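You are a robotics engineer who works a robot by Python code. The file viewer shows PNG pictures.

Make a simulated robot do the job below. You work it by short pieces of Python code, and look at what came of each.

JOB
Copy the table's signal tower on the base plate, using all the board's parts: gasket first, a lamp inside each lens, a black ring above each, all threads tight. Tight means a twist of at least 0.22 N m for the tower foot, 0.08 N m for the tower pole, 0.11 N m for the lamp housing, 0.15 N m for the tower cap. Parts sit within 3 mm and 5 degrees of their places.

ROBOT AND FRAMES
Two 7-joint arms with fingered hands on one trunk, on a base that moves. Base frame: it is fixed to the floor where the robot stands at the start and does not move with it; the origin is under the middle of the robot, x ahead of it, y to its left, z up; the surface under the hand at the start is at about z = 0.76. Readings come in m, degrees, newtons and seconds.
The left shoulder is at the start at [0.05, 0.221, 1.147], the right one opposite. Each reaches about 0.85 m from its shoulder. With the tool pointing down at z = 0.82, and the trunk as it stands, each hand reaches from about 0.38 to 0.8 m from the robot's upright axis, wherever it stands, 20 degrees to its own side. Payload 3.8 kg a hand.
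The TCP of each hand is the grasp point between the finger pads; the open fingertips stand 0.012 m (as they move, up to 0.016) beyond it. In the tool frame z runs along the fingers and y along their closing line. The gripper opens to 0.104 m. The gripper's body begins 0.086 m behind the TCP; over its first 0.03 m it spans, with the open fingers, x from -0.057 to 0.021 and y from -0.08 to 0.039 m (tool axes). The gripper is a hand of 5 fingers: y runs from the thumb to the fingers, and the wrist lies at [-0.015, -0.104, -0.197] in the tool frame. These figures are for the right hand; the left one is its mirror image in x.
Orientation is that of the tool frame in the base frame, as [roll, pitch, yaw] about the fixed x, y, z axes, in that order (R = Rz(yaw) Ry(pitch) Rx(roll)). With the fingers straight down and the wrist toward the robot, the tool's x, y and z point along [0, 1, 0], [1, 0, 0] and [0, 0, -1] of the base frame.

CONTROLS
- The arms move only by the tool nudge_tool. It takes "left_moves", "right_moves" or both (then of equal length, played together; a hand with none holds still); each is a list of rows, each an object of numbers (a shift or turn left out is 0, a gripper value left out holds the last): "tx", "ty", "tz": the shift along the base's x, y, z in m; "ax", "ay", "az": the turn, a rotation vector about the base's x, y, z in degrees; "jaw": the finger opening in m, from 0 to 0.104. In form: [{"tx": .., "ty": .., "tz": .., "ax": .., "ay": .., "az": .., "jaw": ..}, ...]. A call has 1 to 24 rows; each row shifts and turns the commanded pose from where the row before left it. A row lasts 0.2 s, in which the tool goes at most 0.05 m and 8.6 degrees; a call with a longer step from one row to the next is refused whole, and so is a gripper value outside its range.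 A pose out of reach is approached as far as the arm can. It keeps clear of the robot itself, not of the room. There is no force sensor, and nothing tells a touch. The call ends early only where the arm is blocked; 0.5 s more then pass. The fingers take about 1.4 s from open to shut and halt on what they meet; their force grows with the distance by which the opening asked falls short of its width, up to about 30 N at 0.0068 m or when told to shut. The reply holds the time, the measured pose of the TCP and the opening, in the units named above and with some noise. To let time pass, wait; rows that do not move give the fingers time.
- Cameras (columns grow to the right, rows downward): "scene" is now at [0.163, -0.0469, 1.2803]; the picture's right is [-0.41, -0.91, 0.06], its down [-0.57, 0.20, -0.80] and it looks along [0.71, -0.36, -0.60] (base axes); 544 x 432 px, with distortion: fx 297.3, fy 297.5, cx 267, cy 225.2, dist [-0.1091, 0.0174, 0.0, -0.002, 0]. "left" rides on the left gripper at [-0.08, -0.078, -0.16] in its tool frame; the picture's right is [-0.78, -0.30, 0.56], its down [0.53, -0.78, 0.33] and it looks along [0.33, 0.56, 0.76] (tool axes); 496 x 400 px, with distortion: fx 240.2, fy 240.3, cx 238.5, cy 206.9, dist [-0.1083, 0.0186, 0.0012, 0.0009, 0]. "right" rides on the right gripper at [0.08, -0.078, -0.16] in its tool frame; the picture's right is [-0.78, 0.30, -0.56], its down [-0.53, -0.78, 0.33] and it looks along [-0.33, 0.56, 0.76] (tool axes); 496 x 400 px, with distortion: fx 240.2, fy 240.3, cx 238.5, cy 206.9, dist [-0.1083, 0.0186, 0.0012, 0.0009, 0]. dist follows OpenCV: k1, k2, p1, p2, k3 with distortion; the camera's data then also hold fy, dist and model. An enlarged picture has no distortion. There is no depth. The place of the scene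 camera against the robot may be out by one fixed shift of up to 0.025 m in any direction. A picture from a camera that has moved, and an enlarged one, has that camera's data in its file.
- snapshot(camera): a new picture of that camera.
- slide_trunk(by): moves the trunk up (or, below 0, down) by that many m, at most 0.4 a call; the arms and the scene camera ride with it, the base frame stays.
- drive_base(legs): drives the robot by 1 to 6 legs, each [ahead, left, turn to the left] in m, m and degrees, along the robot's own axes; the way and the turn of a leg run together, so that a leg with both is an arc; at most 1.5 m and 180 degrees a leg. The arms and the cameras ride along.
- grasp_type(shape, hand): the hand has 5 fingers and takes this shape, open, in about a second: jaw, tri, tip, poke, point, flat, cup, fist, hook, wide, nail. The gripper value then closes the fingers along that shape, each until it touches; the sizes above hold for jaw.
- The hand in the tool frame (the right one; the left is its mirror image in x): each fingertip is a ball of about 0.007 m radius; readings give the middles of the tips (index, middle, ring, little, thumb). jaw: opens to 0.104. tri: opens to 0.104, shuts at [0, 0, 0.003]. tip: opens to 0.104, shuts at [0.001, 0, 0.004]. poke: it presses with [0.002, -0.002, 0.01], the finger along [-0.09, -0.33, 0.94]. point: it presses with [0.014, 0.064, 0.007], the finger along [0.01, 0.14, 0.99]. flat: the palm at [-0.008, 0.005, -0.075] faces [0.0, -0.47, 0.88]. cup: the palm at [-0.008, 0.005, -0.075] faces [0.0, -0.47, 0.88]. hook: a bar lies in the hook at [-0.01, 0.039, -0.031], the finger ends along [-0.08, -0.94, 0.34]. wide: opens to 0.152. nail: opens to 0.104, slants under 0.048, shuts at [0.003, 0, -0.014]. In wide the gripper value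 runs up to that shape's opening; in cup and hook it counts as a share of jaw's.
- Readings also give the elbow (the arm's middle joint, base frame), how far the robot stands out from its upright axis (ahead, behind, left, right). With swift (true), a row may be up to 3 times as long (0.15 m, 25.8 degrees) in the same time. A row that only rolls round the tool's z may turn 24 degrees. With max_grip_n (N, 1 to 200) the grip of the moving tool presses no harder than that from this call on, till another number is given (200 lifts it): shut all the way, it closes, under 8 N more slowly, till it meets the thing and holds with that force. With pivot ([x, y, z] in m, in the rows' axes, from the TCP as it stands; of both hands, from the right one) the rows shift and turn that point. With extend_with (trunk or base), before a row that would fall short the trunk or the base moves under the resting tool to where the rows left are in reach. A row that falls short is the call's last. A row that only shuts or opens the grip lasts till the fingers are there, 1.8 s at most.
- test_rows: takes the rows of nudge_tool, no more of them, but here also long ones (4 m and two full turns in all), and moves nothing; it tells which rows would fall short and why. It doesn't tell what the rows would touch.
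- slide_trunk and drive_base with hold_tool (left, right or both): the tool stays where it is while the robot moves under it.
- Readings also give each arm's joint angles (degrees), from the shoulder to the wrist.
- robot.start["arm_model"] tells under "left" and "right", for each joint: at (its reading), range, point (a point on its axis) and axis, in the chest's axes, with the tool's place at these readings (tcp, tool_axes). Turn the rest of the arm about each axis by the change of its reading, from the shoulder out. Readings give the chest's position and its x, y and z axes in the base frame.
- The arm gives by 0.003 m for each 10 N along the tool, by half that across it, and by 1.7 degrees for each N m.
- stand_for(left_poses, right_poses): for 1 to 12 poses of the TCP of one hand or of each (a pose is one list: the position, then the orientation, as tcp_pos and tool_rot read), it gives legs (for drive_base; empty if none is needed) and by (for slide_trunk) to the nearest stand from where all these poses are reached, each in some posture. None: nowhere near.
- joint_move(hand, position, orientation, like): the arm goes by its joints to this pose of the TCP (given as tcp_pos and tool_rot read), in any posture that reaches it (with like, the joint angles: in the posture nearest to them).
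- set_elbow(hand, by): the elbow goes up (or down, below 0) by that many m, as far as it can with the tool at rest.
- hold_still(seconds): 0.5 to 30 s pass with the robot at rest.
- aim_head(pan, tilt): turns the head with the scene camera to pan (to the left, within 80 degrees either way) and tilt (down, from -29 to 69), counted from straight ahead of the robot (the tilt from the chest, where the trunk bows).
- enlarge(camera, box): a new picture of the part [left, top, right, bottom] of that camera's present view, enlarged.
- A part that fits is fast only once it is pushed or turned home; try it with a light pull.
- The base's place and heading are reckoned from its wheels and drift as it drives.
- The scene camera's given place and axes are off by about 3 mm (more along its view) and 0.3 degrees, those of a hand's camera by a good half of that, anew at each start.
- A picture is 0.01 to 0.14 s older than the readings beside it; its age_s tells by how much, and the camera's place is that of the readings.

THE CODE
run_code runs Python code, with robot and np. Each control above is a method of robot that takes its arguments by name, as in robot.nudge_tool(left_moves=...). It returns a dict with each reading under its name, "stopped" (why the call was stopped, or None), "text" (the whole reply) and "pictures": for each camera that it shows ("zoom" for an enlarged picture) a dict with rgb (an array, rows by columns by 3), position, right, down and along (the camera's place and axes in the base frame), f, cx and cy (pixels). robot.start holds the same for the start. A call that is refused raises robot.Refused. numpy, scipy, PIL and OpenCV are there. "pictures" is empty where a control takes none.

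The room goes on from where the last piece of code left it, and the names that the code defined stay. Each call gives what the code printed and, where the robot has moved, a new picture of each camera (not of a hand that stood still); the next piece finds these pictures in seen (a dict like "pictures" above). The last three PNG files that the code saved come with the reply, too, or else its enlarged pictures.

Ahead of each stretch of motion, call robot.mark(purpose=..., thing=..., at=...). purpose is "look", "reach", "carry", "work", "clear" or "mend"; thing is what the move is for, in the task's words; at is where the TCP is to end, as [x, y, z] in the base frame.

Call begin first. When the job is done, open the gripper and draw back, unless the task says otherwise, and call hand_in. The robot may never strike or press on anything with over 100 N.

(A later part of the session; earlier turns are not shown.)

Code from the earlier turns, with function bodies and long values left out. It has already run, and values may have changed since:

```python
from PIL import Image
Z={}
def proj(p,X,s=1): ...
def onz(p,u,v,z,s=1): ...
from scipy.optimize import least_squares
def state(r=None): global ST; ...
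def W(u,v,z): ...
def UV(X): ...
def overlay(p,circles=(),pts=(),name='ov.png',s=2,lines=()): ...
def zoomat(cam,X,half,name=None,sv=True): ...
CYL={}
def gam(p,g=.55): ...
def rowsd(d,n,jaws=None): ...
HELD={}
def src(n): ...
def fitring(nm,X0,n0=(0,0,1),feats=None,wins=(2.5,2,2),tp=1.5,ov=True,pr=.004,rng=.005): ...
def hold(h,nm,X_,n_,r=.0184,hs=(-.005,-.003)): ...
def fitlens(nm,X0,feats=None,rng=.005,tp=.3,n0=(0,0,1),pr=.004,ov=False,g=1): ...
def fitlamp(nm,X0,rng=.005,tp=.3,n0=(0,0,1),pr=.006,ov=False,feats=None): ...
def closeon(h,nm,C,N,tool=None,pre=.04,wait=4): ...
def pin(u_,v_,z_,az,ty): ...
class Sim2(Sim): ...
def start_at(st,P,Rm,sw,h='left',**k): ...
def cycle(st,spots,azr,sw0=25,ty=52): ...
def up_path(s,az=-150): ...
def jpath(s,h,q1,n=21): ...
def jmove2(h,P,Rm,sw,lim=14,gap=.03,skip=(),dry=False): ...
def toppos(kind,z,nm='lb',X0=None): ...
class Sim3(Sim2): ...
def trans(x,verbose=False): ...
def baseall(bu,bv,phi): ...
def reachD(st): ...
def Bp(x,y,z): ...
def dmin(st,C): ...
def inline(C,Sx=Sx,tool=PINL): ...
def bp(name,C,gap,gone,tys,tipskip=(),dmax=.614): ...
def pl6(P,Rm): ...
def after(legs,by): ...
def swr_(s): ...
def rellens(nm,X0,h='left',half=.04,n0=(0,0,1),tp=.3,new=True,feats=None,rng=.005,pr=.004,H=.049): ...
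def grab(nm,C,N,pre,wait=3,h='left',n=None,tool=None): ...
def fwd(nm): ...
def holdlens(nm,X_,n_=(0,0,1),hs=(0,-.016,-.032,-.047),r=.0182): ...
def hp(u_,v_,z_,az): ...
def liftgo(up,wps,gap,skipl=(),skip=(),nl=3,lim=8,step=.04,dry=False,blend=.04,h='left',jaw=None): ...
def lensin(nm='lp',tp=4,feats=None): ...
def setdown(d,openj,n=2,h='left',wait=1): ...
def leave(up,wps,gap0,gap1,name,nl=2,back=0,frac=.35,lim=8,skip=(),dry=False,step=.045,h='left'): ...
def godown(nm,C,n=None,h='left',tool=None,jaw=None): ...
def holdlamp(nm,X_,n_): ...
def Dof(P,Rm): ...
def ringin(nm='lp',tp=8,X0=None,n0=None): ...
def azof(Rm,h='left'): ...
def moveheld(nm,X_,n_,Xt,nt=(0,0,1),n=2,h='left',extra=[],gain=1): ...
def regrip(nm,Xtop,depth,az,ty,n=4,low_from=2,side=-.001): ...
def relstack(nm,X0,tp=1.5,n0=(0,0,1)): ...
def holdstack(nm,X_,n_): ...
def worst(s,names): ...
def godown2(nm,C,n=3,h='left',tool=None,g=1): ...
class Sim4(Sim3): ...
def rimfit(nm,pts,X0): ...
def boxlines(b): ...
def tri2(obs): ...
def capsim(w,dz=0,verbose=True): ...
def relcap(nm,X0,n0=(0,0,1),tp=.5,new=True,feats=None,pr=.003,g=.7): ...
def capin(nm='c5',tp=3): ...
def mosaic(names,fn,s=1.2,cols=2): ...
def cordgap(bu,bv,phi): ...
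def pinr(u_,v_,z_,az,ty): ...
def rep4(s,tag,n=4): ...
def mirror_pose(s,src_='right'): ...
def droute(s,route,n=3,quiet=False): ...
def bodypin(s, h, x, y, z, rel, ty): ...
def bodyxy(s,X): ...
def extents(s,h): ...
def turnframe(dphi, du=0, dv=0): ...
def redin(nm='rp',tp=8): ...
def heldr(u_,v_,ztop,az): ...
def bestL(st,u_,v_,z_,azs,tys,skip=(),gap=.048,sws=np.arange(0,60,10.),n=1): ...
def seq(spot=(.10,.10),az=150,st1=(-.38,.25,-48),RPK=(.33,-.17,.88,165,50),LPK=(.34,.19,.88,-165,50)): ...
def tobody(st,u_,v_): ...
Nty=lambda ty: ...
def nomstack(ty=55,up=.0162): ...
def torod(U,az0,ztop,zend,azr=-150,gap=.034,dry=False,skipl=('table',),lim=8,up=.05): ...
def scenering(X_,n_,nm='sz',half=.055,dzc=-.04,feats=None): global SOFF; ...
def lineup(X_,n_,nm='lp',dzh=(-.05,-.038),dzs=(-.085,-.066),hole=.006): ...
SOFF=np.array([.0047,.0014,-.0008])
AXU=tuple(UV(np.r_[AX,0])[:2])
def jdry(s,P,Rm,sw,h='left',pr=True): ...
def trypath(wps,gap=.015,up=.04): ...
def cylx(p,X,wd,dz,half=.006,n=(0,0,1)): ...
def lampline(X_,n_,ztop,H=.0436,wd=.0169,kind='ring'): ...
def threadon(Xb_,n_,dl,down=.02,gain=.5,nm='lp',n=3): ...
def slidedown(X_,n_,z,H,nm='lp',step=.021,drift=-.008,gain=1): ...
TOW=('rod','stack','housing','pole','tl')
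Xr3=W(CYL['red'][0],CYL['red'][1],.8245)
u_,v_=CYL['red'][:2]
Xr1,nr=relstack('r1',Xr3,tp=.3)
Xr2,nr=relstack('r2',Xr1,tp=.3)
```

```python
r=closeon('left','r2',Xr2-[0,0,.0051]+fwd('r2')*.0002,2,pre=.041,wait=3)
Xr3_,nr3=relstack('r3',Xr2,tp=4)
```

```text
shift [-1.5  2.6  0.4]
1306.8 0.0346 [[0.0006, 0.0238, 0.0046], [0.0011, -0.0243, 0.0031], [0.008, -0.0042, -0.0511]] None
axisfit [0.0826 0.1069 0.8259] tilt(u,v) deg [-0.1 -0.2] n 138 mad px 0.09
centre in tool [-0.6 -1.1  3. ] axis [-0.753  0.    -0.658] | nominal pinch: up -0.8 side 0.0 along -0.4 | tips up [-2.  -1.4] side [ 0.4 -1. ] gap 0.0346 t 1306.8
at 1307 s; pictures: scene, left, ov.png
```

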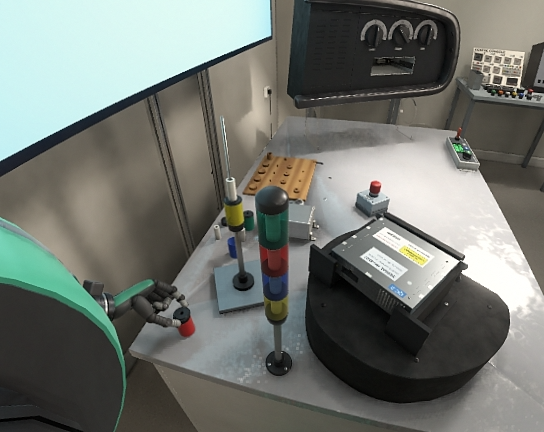

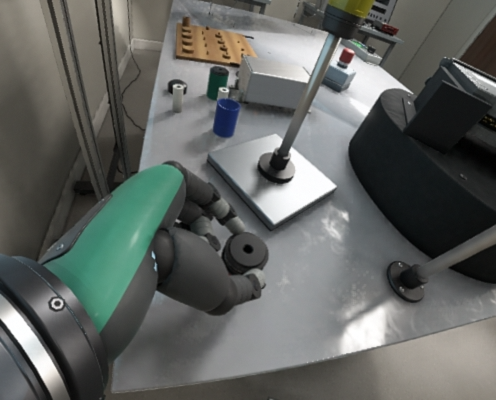

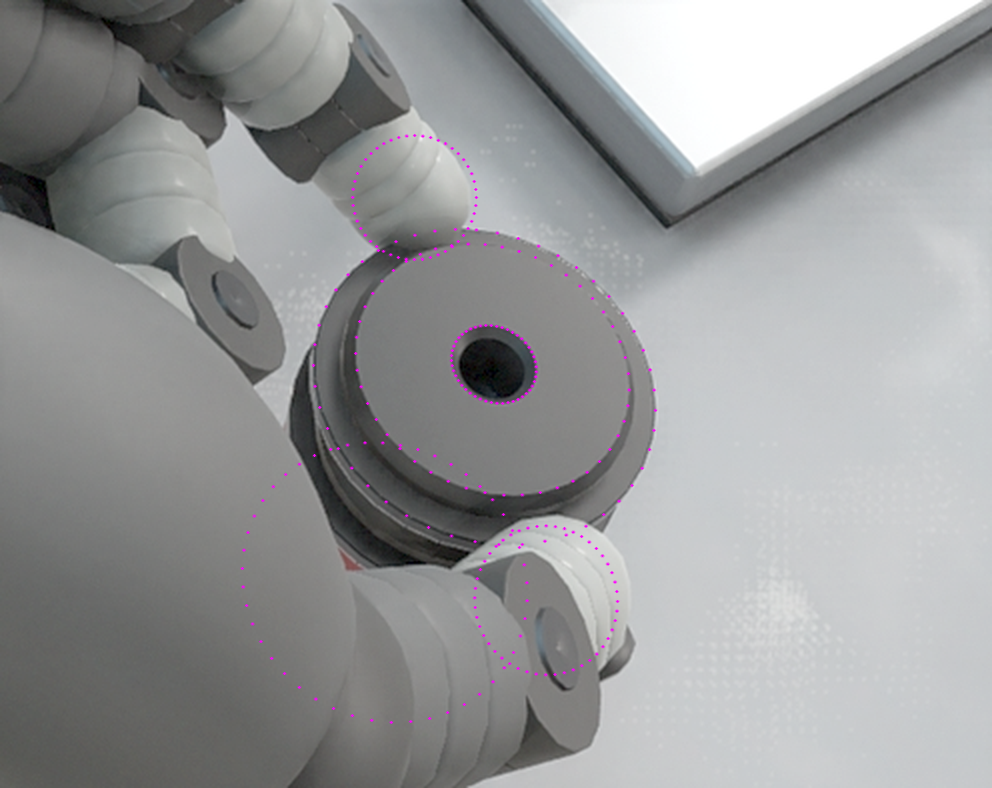

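```python
hold('left','r3',Xr3_,np.array([0,0,1.]))
robot.mark(purpose='carry',thing='black ring',at=[float(x) for x in W(.339,.1275,.812)])
r=robot.nudge_tool(left_moves=rowsd(np.array([0,0,.006]),1)); state(r)
X_,n_=ringin('lp'); print(UV(X_)); zoomat('scene',X_+SOFF-[0,0,.01],.05,'sz')
Xbl=W(.339,.1275,.8105); zoomat('left',Xbl,.05,'b0',sv=False); Xbl,_=fitlens('b0',Xbl,rng=.008); print(UV(Xbl))
```

```text
axisfit [0.0806 0.1093 0.8316] tilt(u,v) deg [-1.4  0.5] n 143 mad px 0.11
centre in tool [-0.3 -1.2  3.5] axis [-0.758 -0.025 -0.652] | nominal pinch: up -0.2 side -0.2 along -0.3 | tips up [-2.  -0.2] side [ 0.2 -1.2] gap 0.0332 t 1307.4
[0.0806 0.1093 0.8316]
axisfit [0.3393 0.1293 0.8109] tilt(u,v) deg [ 0.2 -0.4] n 105 mad px 0.28
[0.3393 0.1293 0.8109]
at 1307 s; pictures: scene, left, ov.png, sz.png
```

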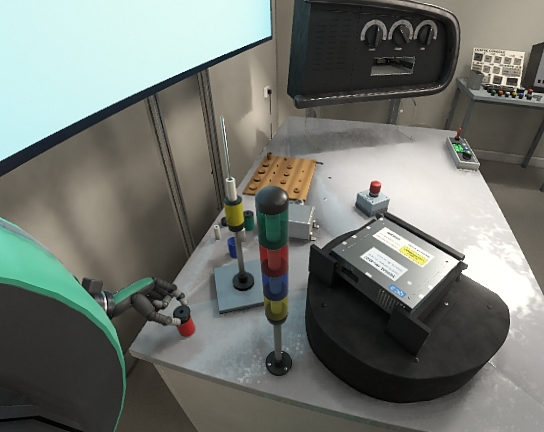

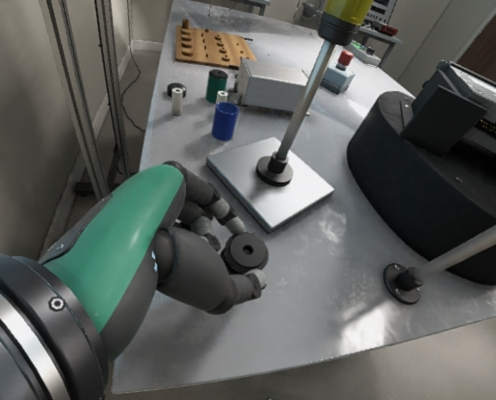

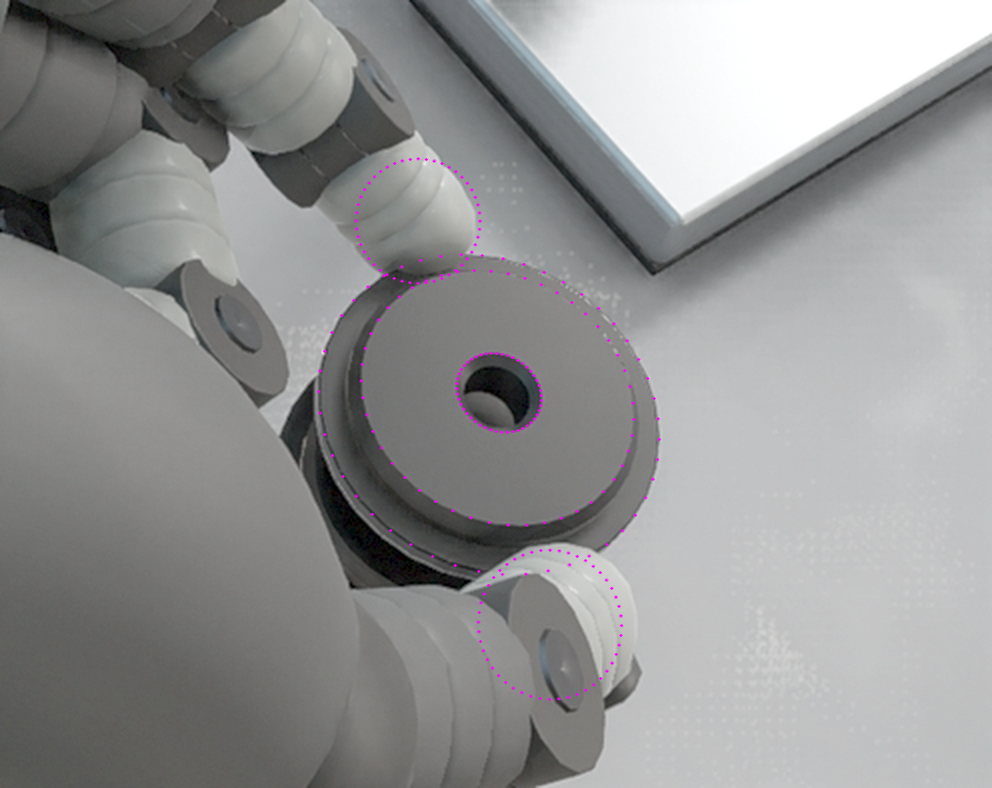

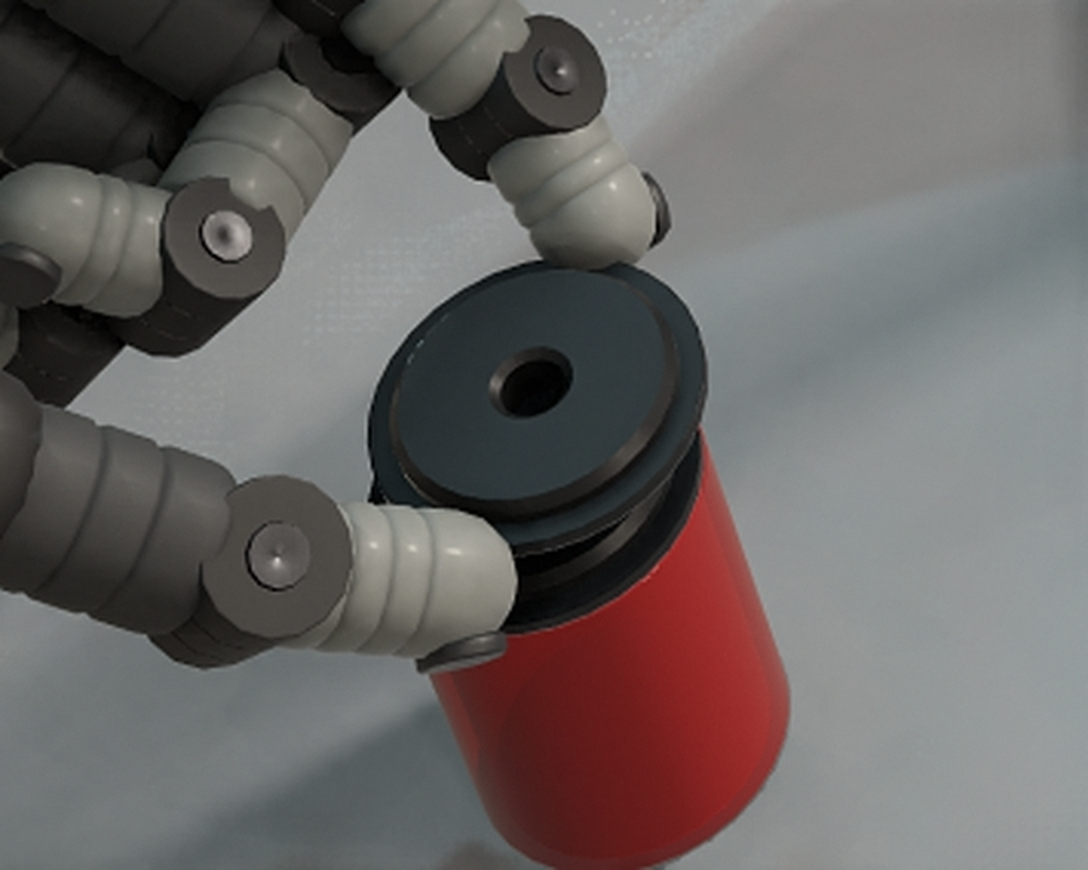

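```python
c=CYL['red']; CYL['red']=(.0812,.1082,.0185,.76,.8175)
U=UV(Xbl); CYL['blue']=(U[0],U[1],.0185,.76,.811)
r=liftgo(.016,[hp(.15,.10,.86,-137),hp(.27,.11,.855,-146),hp(U[0],U[1],.832,-150)],.034,skipl=('red',),nl=1,lim=5,step=.04,blend=.04)
X_,n_=ringin('lp'); print(UV(X_)); zoomat('scene',X_+SOFF-[0,0,.015],.05,'sz')
```

```text
rows 10 lift [(63.6, 'table', 'little'), (78.2, 'platec3', 'tip')] go [(10.3, 'blue', 'tip'), (20.9, 'red', 'tip'), (30.5, 'lampc', 'tip')] err 0.0002 q [  3.  31.  25.  74.  64. -39.  19.] jm 54.0 sw 33.5 
   [0.3369 0.1275 0.8316] q [2.9, 30.9, 24.5, 74.5, 64.5, -39.0, 19.4] gap 0.0331 (34.1, 0.163) [(101.6, 'stack', 'wr'), (101.7, 'housing', 'wr')] 1310.0
axisfit [0.3387 0.1302 0.8327] tilt(u,v) deg [-0.6  0.7] n 148 mad px 0.08
centre in tool [-0.1 -1.4  3.4] axis [-0.762 -0.037 -0.646] | nominal pinch: up -0.2 side -0.0 along -0.1 | tips up [-2.3  0.1] side [ 0.4 -1. ] gap 0.0331 t 1310.0
[0.3387 0.1302 0.8327]
at 1310 s; pictures: scene, left, ov.png, sz.png
```

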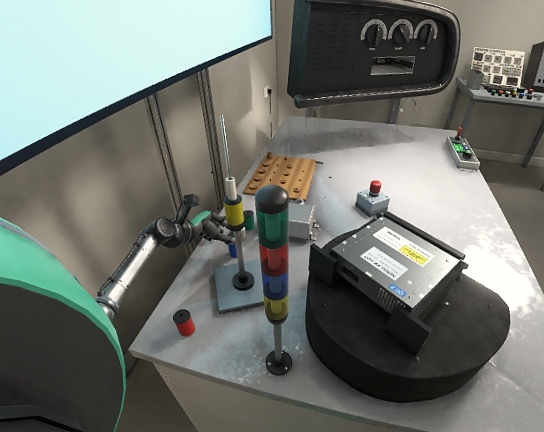

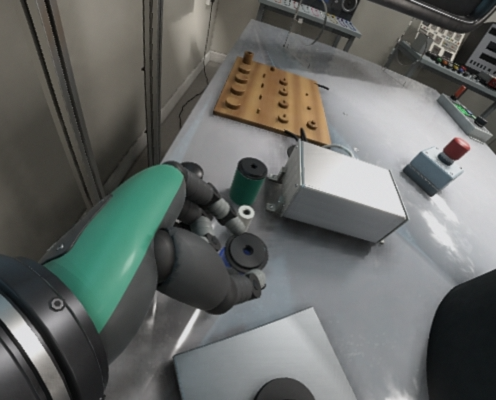

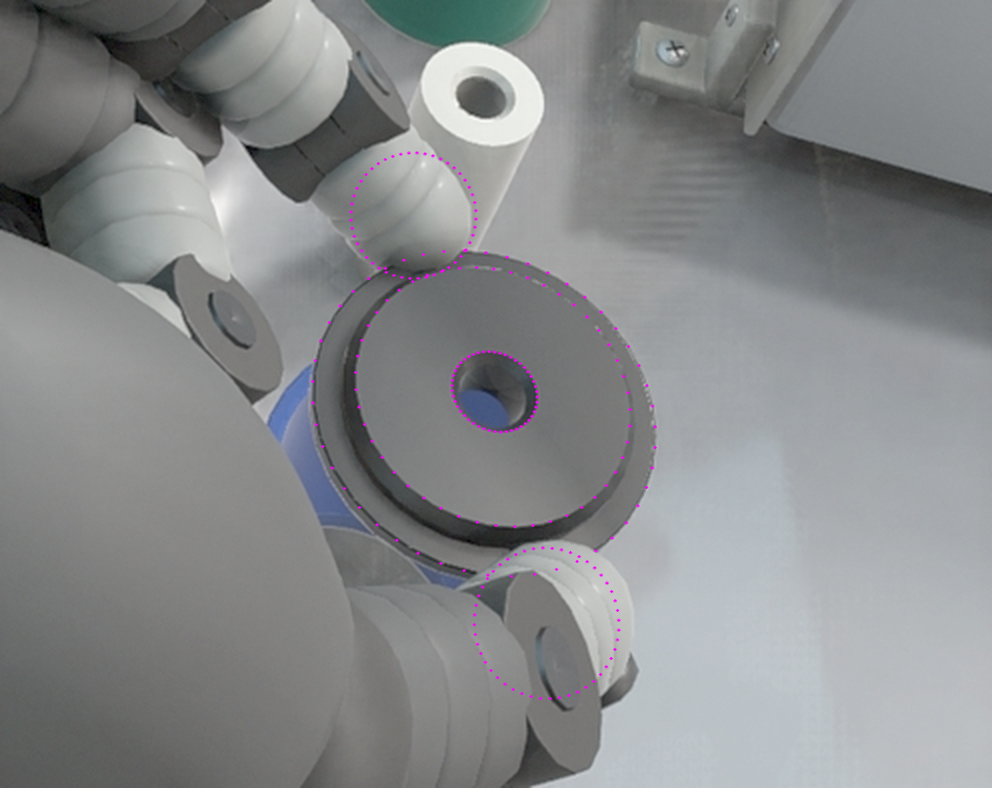

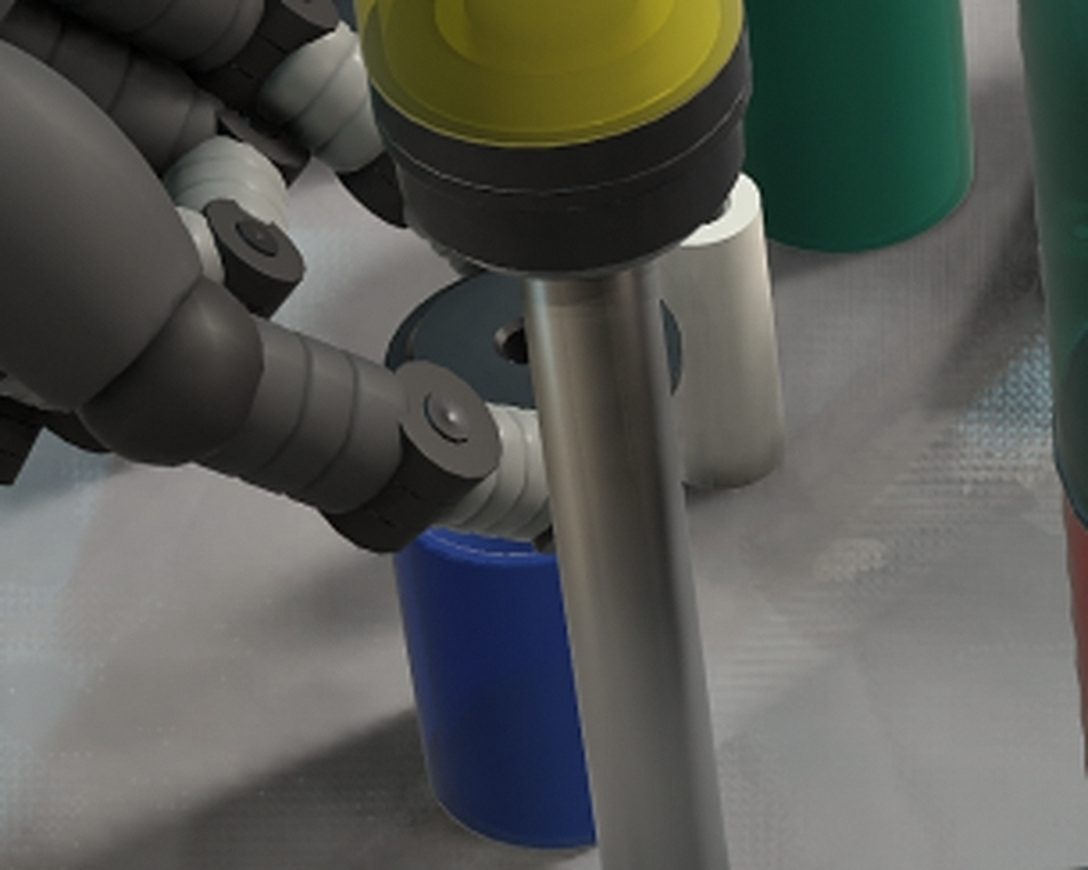

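```python
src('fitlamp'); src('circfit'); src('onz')
# earlier picture b0: blue, lamp c, green in one pose
Xc0,_=fitlamp('b0',W(.400,.129,.8063)); Xg0,_=fitring('b0',W(.460,.127,.8165),tp=.3,ov=False,rng=.008)
atz=lambda p,X,z: onz(Z[p],*proj(Z[p],X)[0],z)
B0_=atz('b0',Xbl,.8110); C0_=atz('b0',Xc0,.8055); G0_=atz('b0',Xg0,.8162)
zoomat('left',W(.40,.128,.81),.07,'b1',sv=False)
Xc1,_=fitlamp('b1',C0_); Xg1,_=fitring('b1',G0_,tp=.3,ov=False,rng=.008)
print(UV(B0_),UV(C0_),UV(G0_)); print('via lamp',UV(B0_+Xc1-C0_),'via green',UV(B0_+Xg1-G0_),'ring',UV(X_))
Bq=B0_+(Xc1-C0_+Xg1-G0_)/2
overlay(gam('lp'),circles=[(Bq,.0182),(Bq,.0162),(Bq-[0,0,.05],.0162)])
```

```text
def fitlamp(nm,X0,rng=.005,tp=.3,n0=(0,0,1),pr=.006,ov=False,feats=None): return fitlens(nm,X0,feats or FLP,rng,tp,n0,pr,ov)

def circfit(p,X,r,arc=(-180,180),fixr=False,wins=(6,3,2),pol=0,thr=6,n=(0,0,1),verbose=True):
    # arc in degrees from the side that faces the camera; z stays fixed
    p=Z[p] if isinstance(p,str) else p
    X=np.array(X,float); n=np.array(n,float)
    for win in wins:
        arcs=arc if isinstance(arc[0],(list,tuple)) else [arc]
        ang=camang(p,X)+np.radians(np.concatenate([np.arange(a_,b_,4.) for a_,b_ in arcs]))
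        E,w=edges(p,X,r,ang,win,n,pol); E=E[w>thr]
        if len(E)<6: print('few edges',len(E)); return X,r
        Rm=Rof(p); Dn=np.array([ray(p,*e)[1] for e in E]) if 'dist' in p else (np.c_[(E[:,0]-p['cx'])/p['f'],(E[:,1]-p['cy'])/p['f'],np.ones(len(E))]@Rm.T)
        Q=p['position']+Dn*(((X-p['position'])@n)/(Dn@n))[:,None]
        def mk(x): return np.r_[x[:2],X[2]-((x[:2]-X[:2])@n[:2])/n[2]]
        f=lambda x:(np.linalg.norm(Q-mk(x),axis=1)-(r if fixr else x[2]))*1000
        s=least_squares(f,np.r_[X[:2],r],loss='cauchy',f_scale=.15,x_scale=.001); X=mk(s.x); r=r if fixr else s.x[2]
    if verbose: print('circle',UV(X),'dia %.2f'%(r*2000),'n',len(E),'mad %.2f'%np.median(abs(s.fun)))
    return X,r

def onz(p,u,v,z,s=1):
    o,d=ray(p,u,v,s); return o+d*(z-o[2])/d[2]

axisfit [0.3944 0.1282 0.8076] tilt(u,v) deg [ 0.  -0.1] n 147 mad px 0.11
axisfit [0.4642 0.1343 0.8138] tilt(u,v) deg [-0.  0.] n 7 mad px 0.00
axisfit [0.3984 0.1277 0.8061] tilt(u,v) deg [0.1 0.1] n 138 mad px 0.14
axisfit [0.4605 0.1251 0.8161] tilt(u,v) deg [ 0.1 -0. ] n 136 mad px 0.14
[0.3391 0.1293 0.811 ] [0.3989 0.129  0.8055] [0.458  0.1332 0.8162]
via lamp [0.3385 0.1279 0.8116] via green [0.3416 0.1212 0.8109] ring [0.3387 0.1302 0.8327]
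at 1310 s; pictures: ov.png
```

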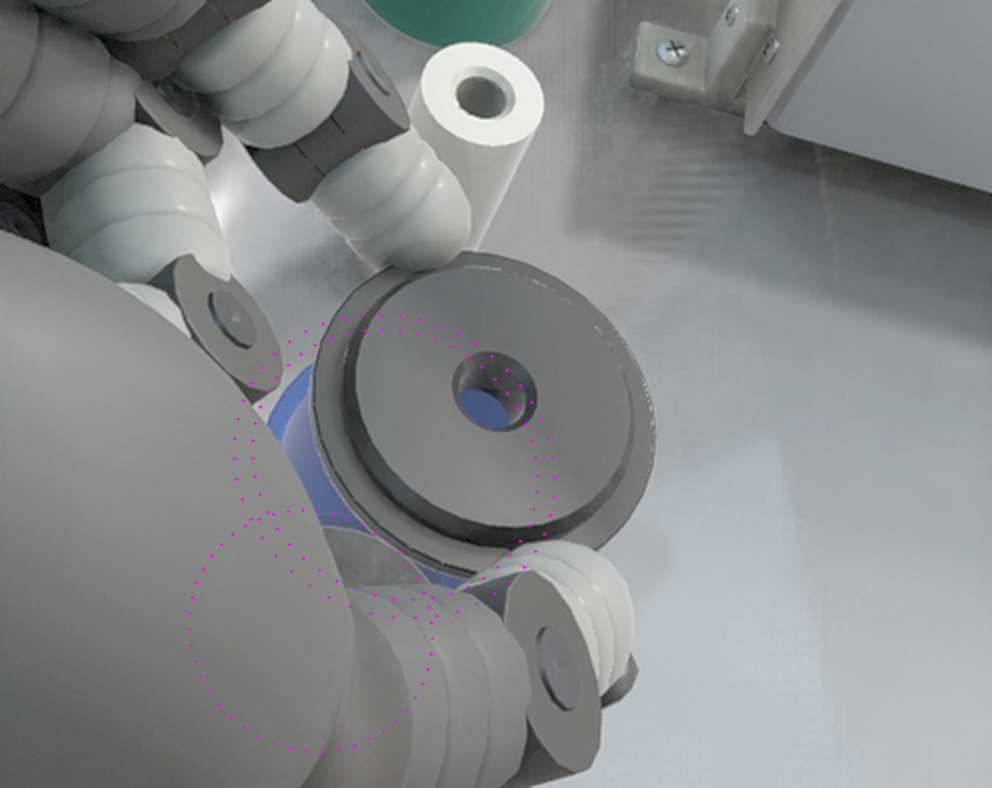

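```python
Bq=B0_+Xc1-C0_
p=Z['lp']
obs=[((268,421),0,.0182),((285,392),0,.0182),((308,367),0,.0182),((283,438),0,.0162),((297,412),0,.0162),((311,396),0,.0162),((324,527),-.05,.0162),((365,532),-.05,.0162),((400,552),-.05,.0162),((429,582),-.05,.0162)]
def fres(x): return [(np.linalg.norm(onz(p,c[0],c[1],Bq[2]+dz,2)[:2]-x)-r_)*1000 for c,dz,r_ in obs]
s_=least_squares(fres,Bq[:2],x_scale=.001); print(UV(np.r_[s_.x,Bq[2]]),s_.fun.round(1),UV(Bq))
Bq2=np.r_[s_.x,Bq[2]]
overlay(gam('lp'),circles=[(Bq2,.0182),(Bq2,.0162),(Bq2-[0,0,.05],.0162)])
```

```text
[0.3381 0.128  0.8116] [ 0.3  0.1  0.1  0.1 -0.2 -0.5  0.1  0.3 -0.1 -0.2] [0.3385 0.1279 0.8116]
at 1310 s; pictures: ov.png
```

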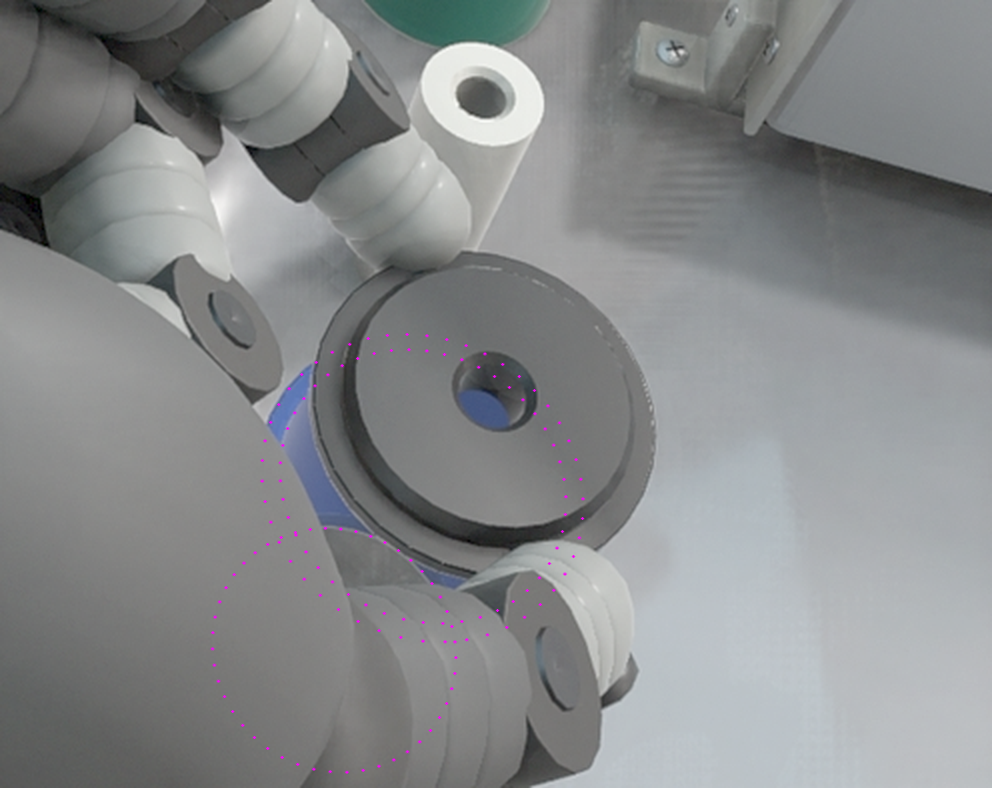

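```python
DBC=(Bq+Bq2)/2-Xc1
r=moveheld('lp',X_,n_,Xc1+DBC+[0,0,.0052+.005],n=2)
X_,n_=ringin('lp'); zoomat('left',Xc1,.04,'b1',sv=False); Xc1,_=fitlamp('b1',Xc1); print('to go',((Xc1+DBC+[0,0,.0052]-X_)*1e3).round(1))
zoomat('scene',X_+SOFF-[0,0,.015],.04,'sz')
```

```text
1310.9 gap 0.0331 None
axisfit [0.3392 0.1296 0.821 ] tilt(u,v) deg [-0.1  0.1] n 146 mad px 0.08
centre in tool [-0.1 -1.4  3.4] axis [-0.763 -0.04  -0.645] | nominal pinch: up -0.2 side -0.0 along -0.1 | tips up [-2.3  0.2] side [ 0.4 -1. ] gap 0.0331 t 1310.9
axisfit [0.3979 0.1286 0.8052] tilt(u,v) deg [0.1 0.1] n 138 mad px 0.08
to go [-0.8  1.3 -5.1]
at 1311 s; pictures: scene, left, ov.png, sz.png
```

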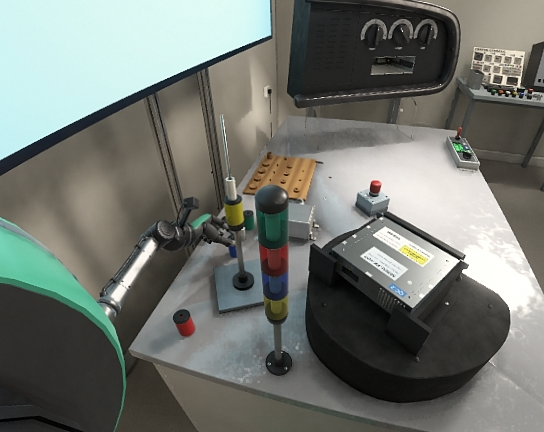

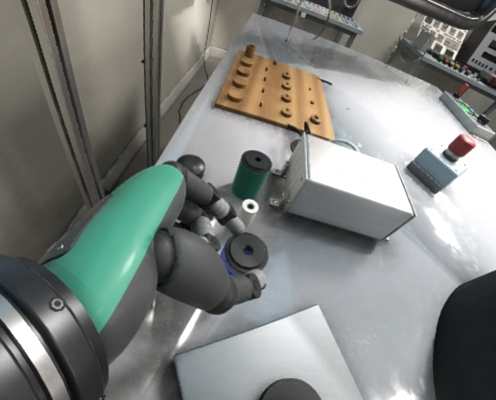

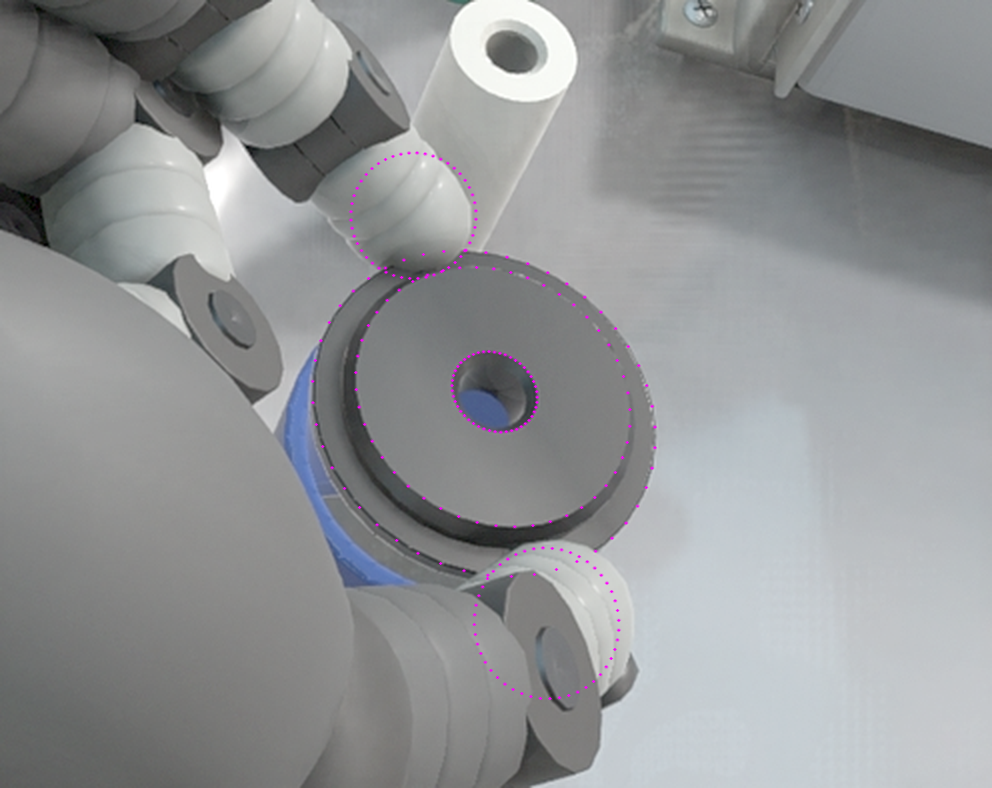

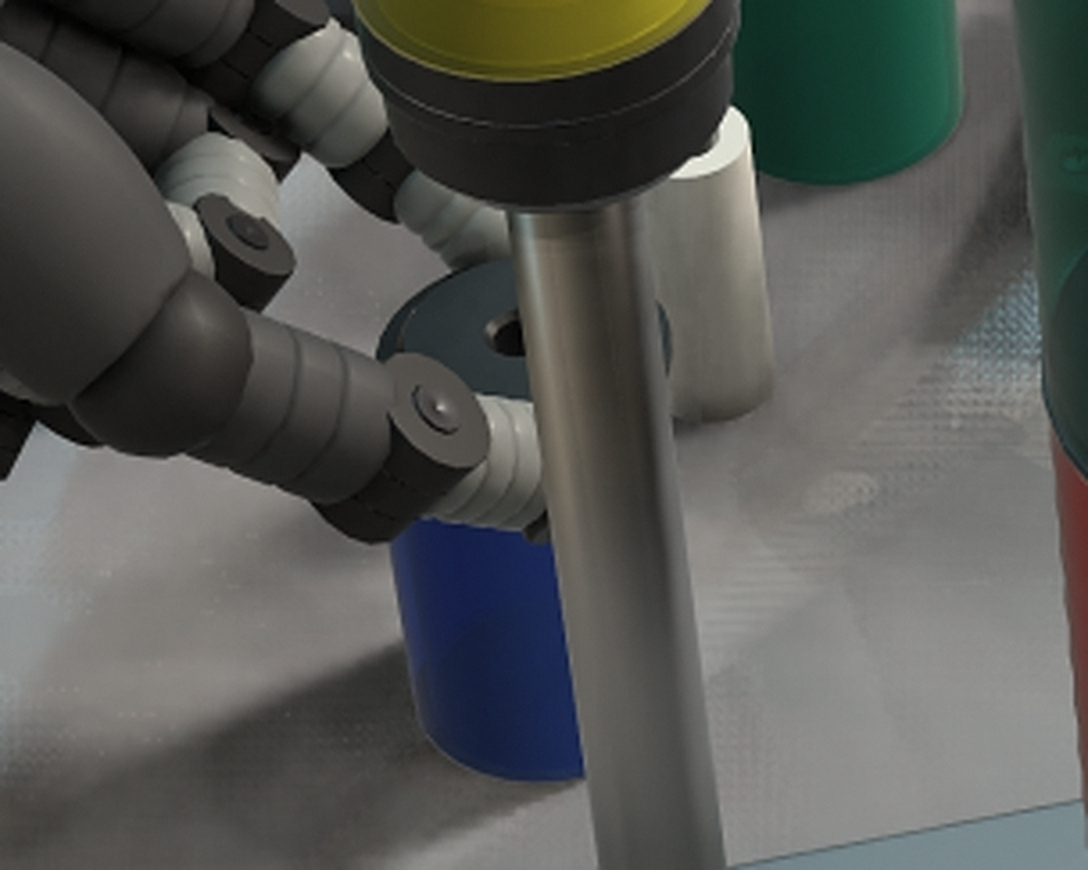

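```python
rows=[dict(tx=-.0008,ty=.0012,tz=-.0015),dict(tz=-.0033),dict(),dict(jaw=.047)]
r=robot.nudge_tool(left_moves=rows); state(r); HELD.clear()
Xb1,nb1=relstack('b2',X_+[-.0008,.0012,-.005],tp=5); print(UV(Xb1)); zoomat('scene',Xb1+SOFF-[0,0,.015],.04,'sz')
```

```text
axisfit [0.3376 0.1264 0.8182] tilt(u,v) deg [-0.1  0.1] n 148 mad px 0.08
centre in tool [-0.1 -1.4  3.4] axis [-0.762 -0.04  -0.646] | nominal pinch: up -0.2 side 0.0 along -0.1 | tips up [-1.6  1.7] side [-0.1 -1.2] gap 0.0462 t 1312.6
[0.3376 0.1264 0.8182]
at 1313 s; pictures: scene, left, ov.png, sz.png
```

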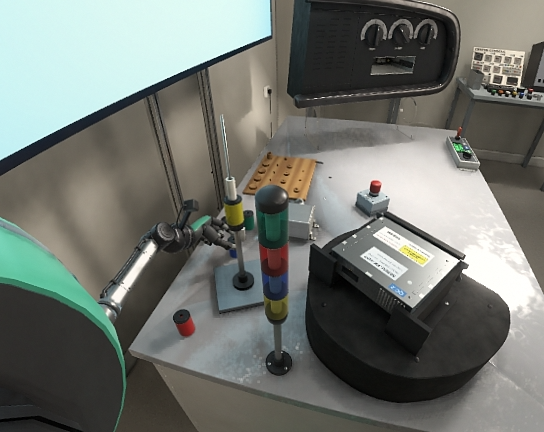

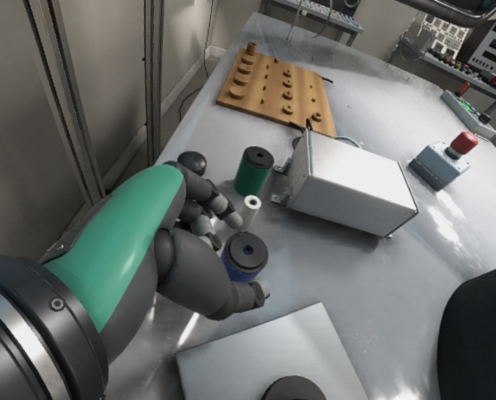

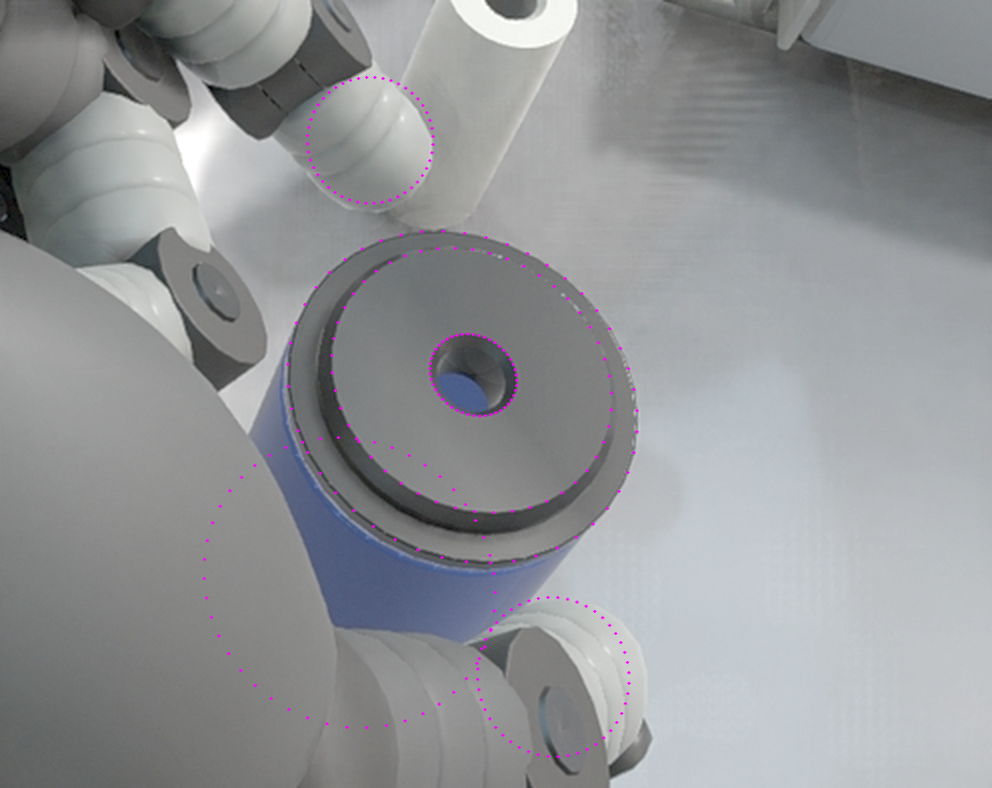

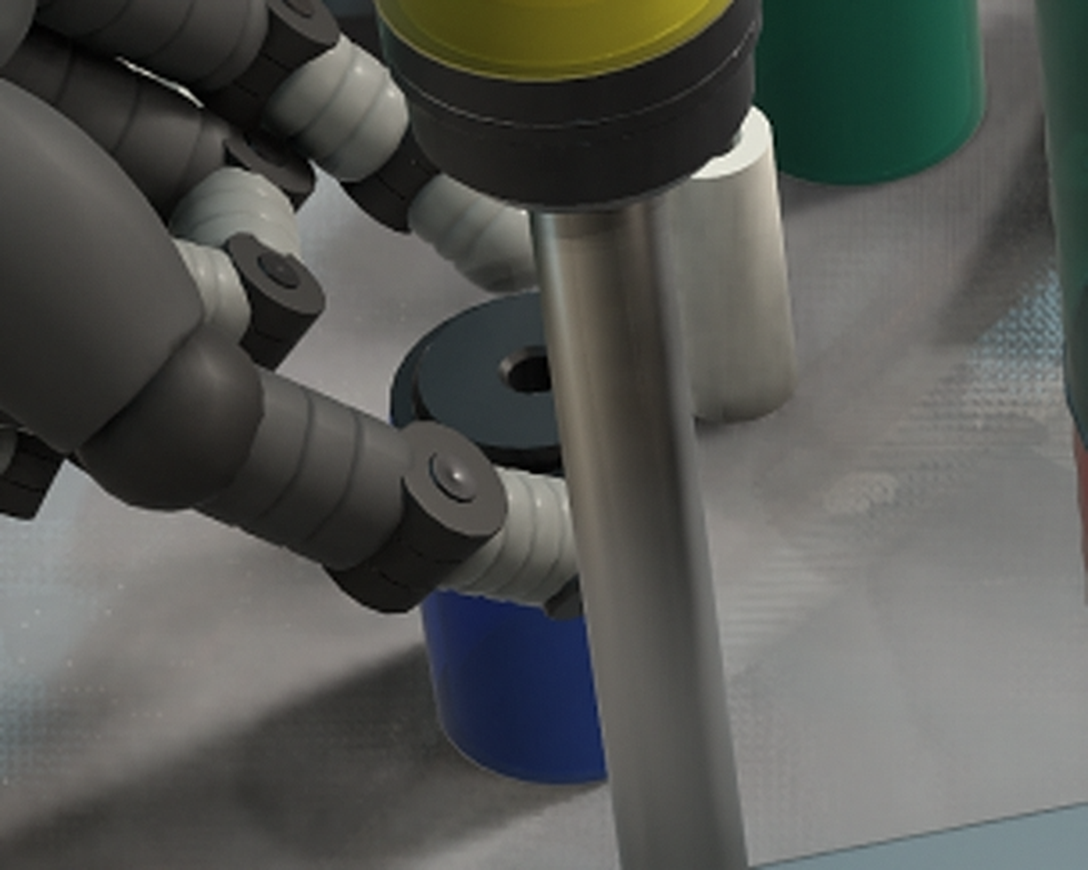

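```python
robot.mark(purpose='reach',thing='blue lens',at=[float(x) for x in Xb1-[0,0,.017]])
r=regrip('b2',Xb1,.017,-153,55,n=3,low_from=1,side=0.)
Xb2,nb2=relstack('b3',Xb1,tp=.5)
```

```text
every row is in reach
left fingertips at the last pose, as n
1313.7 None (29.3, 0.152) [(72.4, 'red', 'wr'), (91.4, 'table', 'wr')]
axisfit [0.3365 0.1284 0.8182] tilt(u,v) deg [ 0.1 -0.1] n 151 mad px 0.11
centre in tool [-11.4  -1.9  -4.5] axis [-0.823 -0.004 -0.568] | nominal pinch: up -13.9 side 0.1 along 0.4 | tips up [-14.2 -13.2] side [ 0.  -1.2] gap 0.0464 t 1313.7
at 1314 s; pictures: scene, left, ov.png
```

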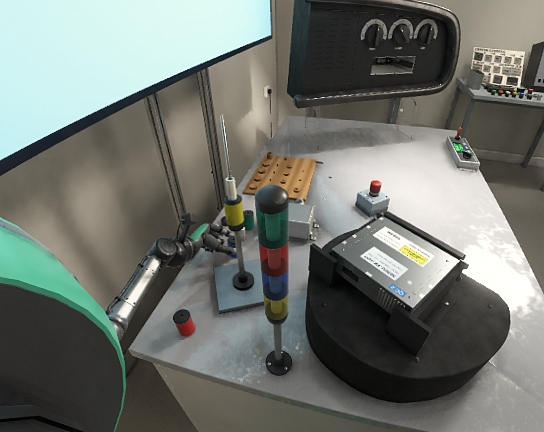

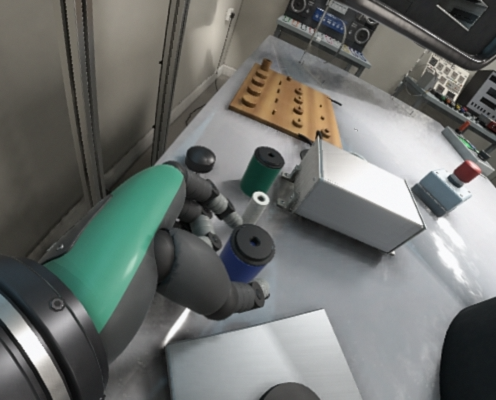

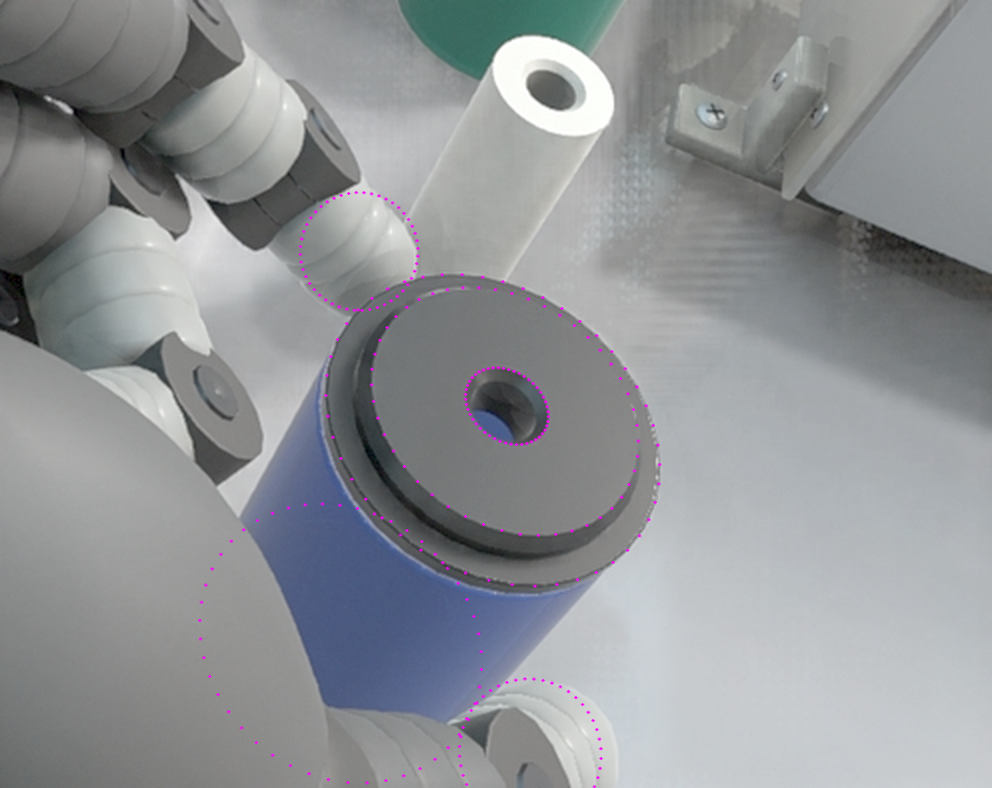

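```python
r=robot.nudge_tool(left_moves=[dict(jaw=0.),dict(),dict(),dict()],max_grip_n=3); state(r)
Xb3,nb3=relstack('b4',Xb2,tp=3)
holdstack('b4',Xb3,[0,0,1.]); CYL.pop('blue')
trypath([(.31,.10,1.06,-165),(.27,.14,1.268,-168),(*AXU,1.262,-151)],gap=.034)
trypath([(.32,.11,1.06,-158),(.28,.15,1.268,-165),(*AXU,1.262,-151)],gap=.034)
trypath([(.30,.08,1.0,-168),(.27,.13,1.268,-172),(*AXU,1.262,-151)],gap=.034)
```

```text
axisfit [0.3364 0.128  0.8184] tilt(u,v) deg [-0.1  0.1] n 144 mad px 0.10
centre in tool [-11.1  -1.5  -4.9] axis [-0.824 -0.009 -0.567] | nominal pinch: up -13.9 side 0.7 along 0.0 | tips up [-14.4 -13.5] side [1.8 0.2] gap 0.0335 t 1315.1
 err 0.0002 [(17.3, 'rod', 'l', 'held'), (44.7, 'lampc', 'l', 'held'), (51.6, 'plate', 'l', 'held')] self {'l': 141.5, 'r': 24.8} sw 25.3 35.7 L [0.23 0.19 1.25] [ 16.  47.  42. 126.  56. -92.  73.] R [-0.1   0.69  0.84]
 err 0.0002 [(17.4, 'rod', 'l', 'held'), (43.8, 'lampc', 'l', 'held'), (51.9, 'plate', 'l', 'held')] self {'l': 142.9, 'r': 24.8} sw 28.8 35.7 L [0.23 0.19 1.25] [ 12.  50.  43. 126.  58. -89.  75.] R [-0.1   0.69  0.84]
 err 0.0002 [(17.2, 'rod', 'l', 'held'), (46.2, 'lampc', 'l', 'held'), (49.9, 'plate', 'l', 'held')] self {'l': 129.8, 'r': 24.8} sw 23.0 35.7 L [0.23 0.19 1.25] [ 18.  46.  41. 126.  55. -93.  72.] R [-0.1   0.69  0.84]
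at 1315 s; pictures: scene, left, ov.png
```

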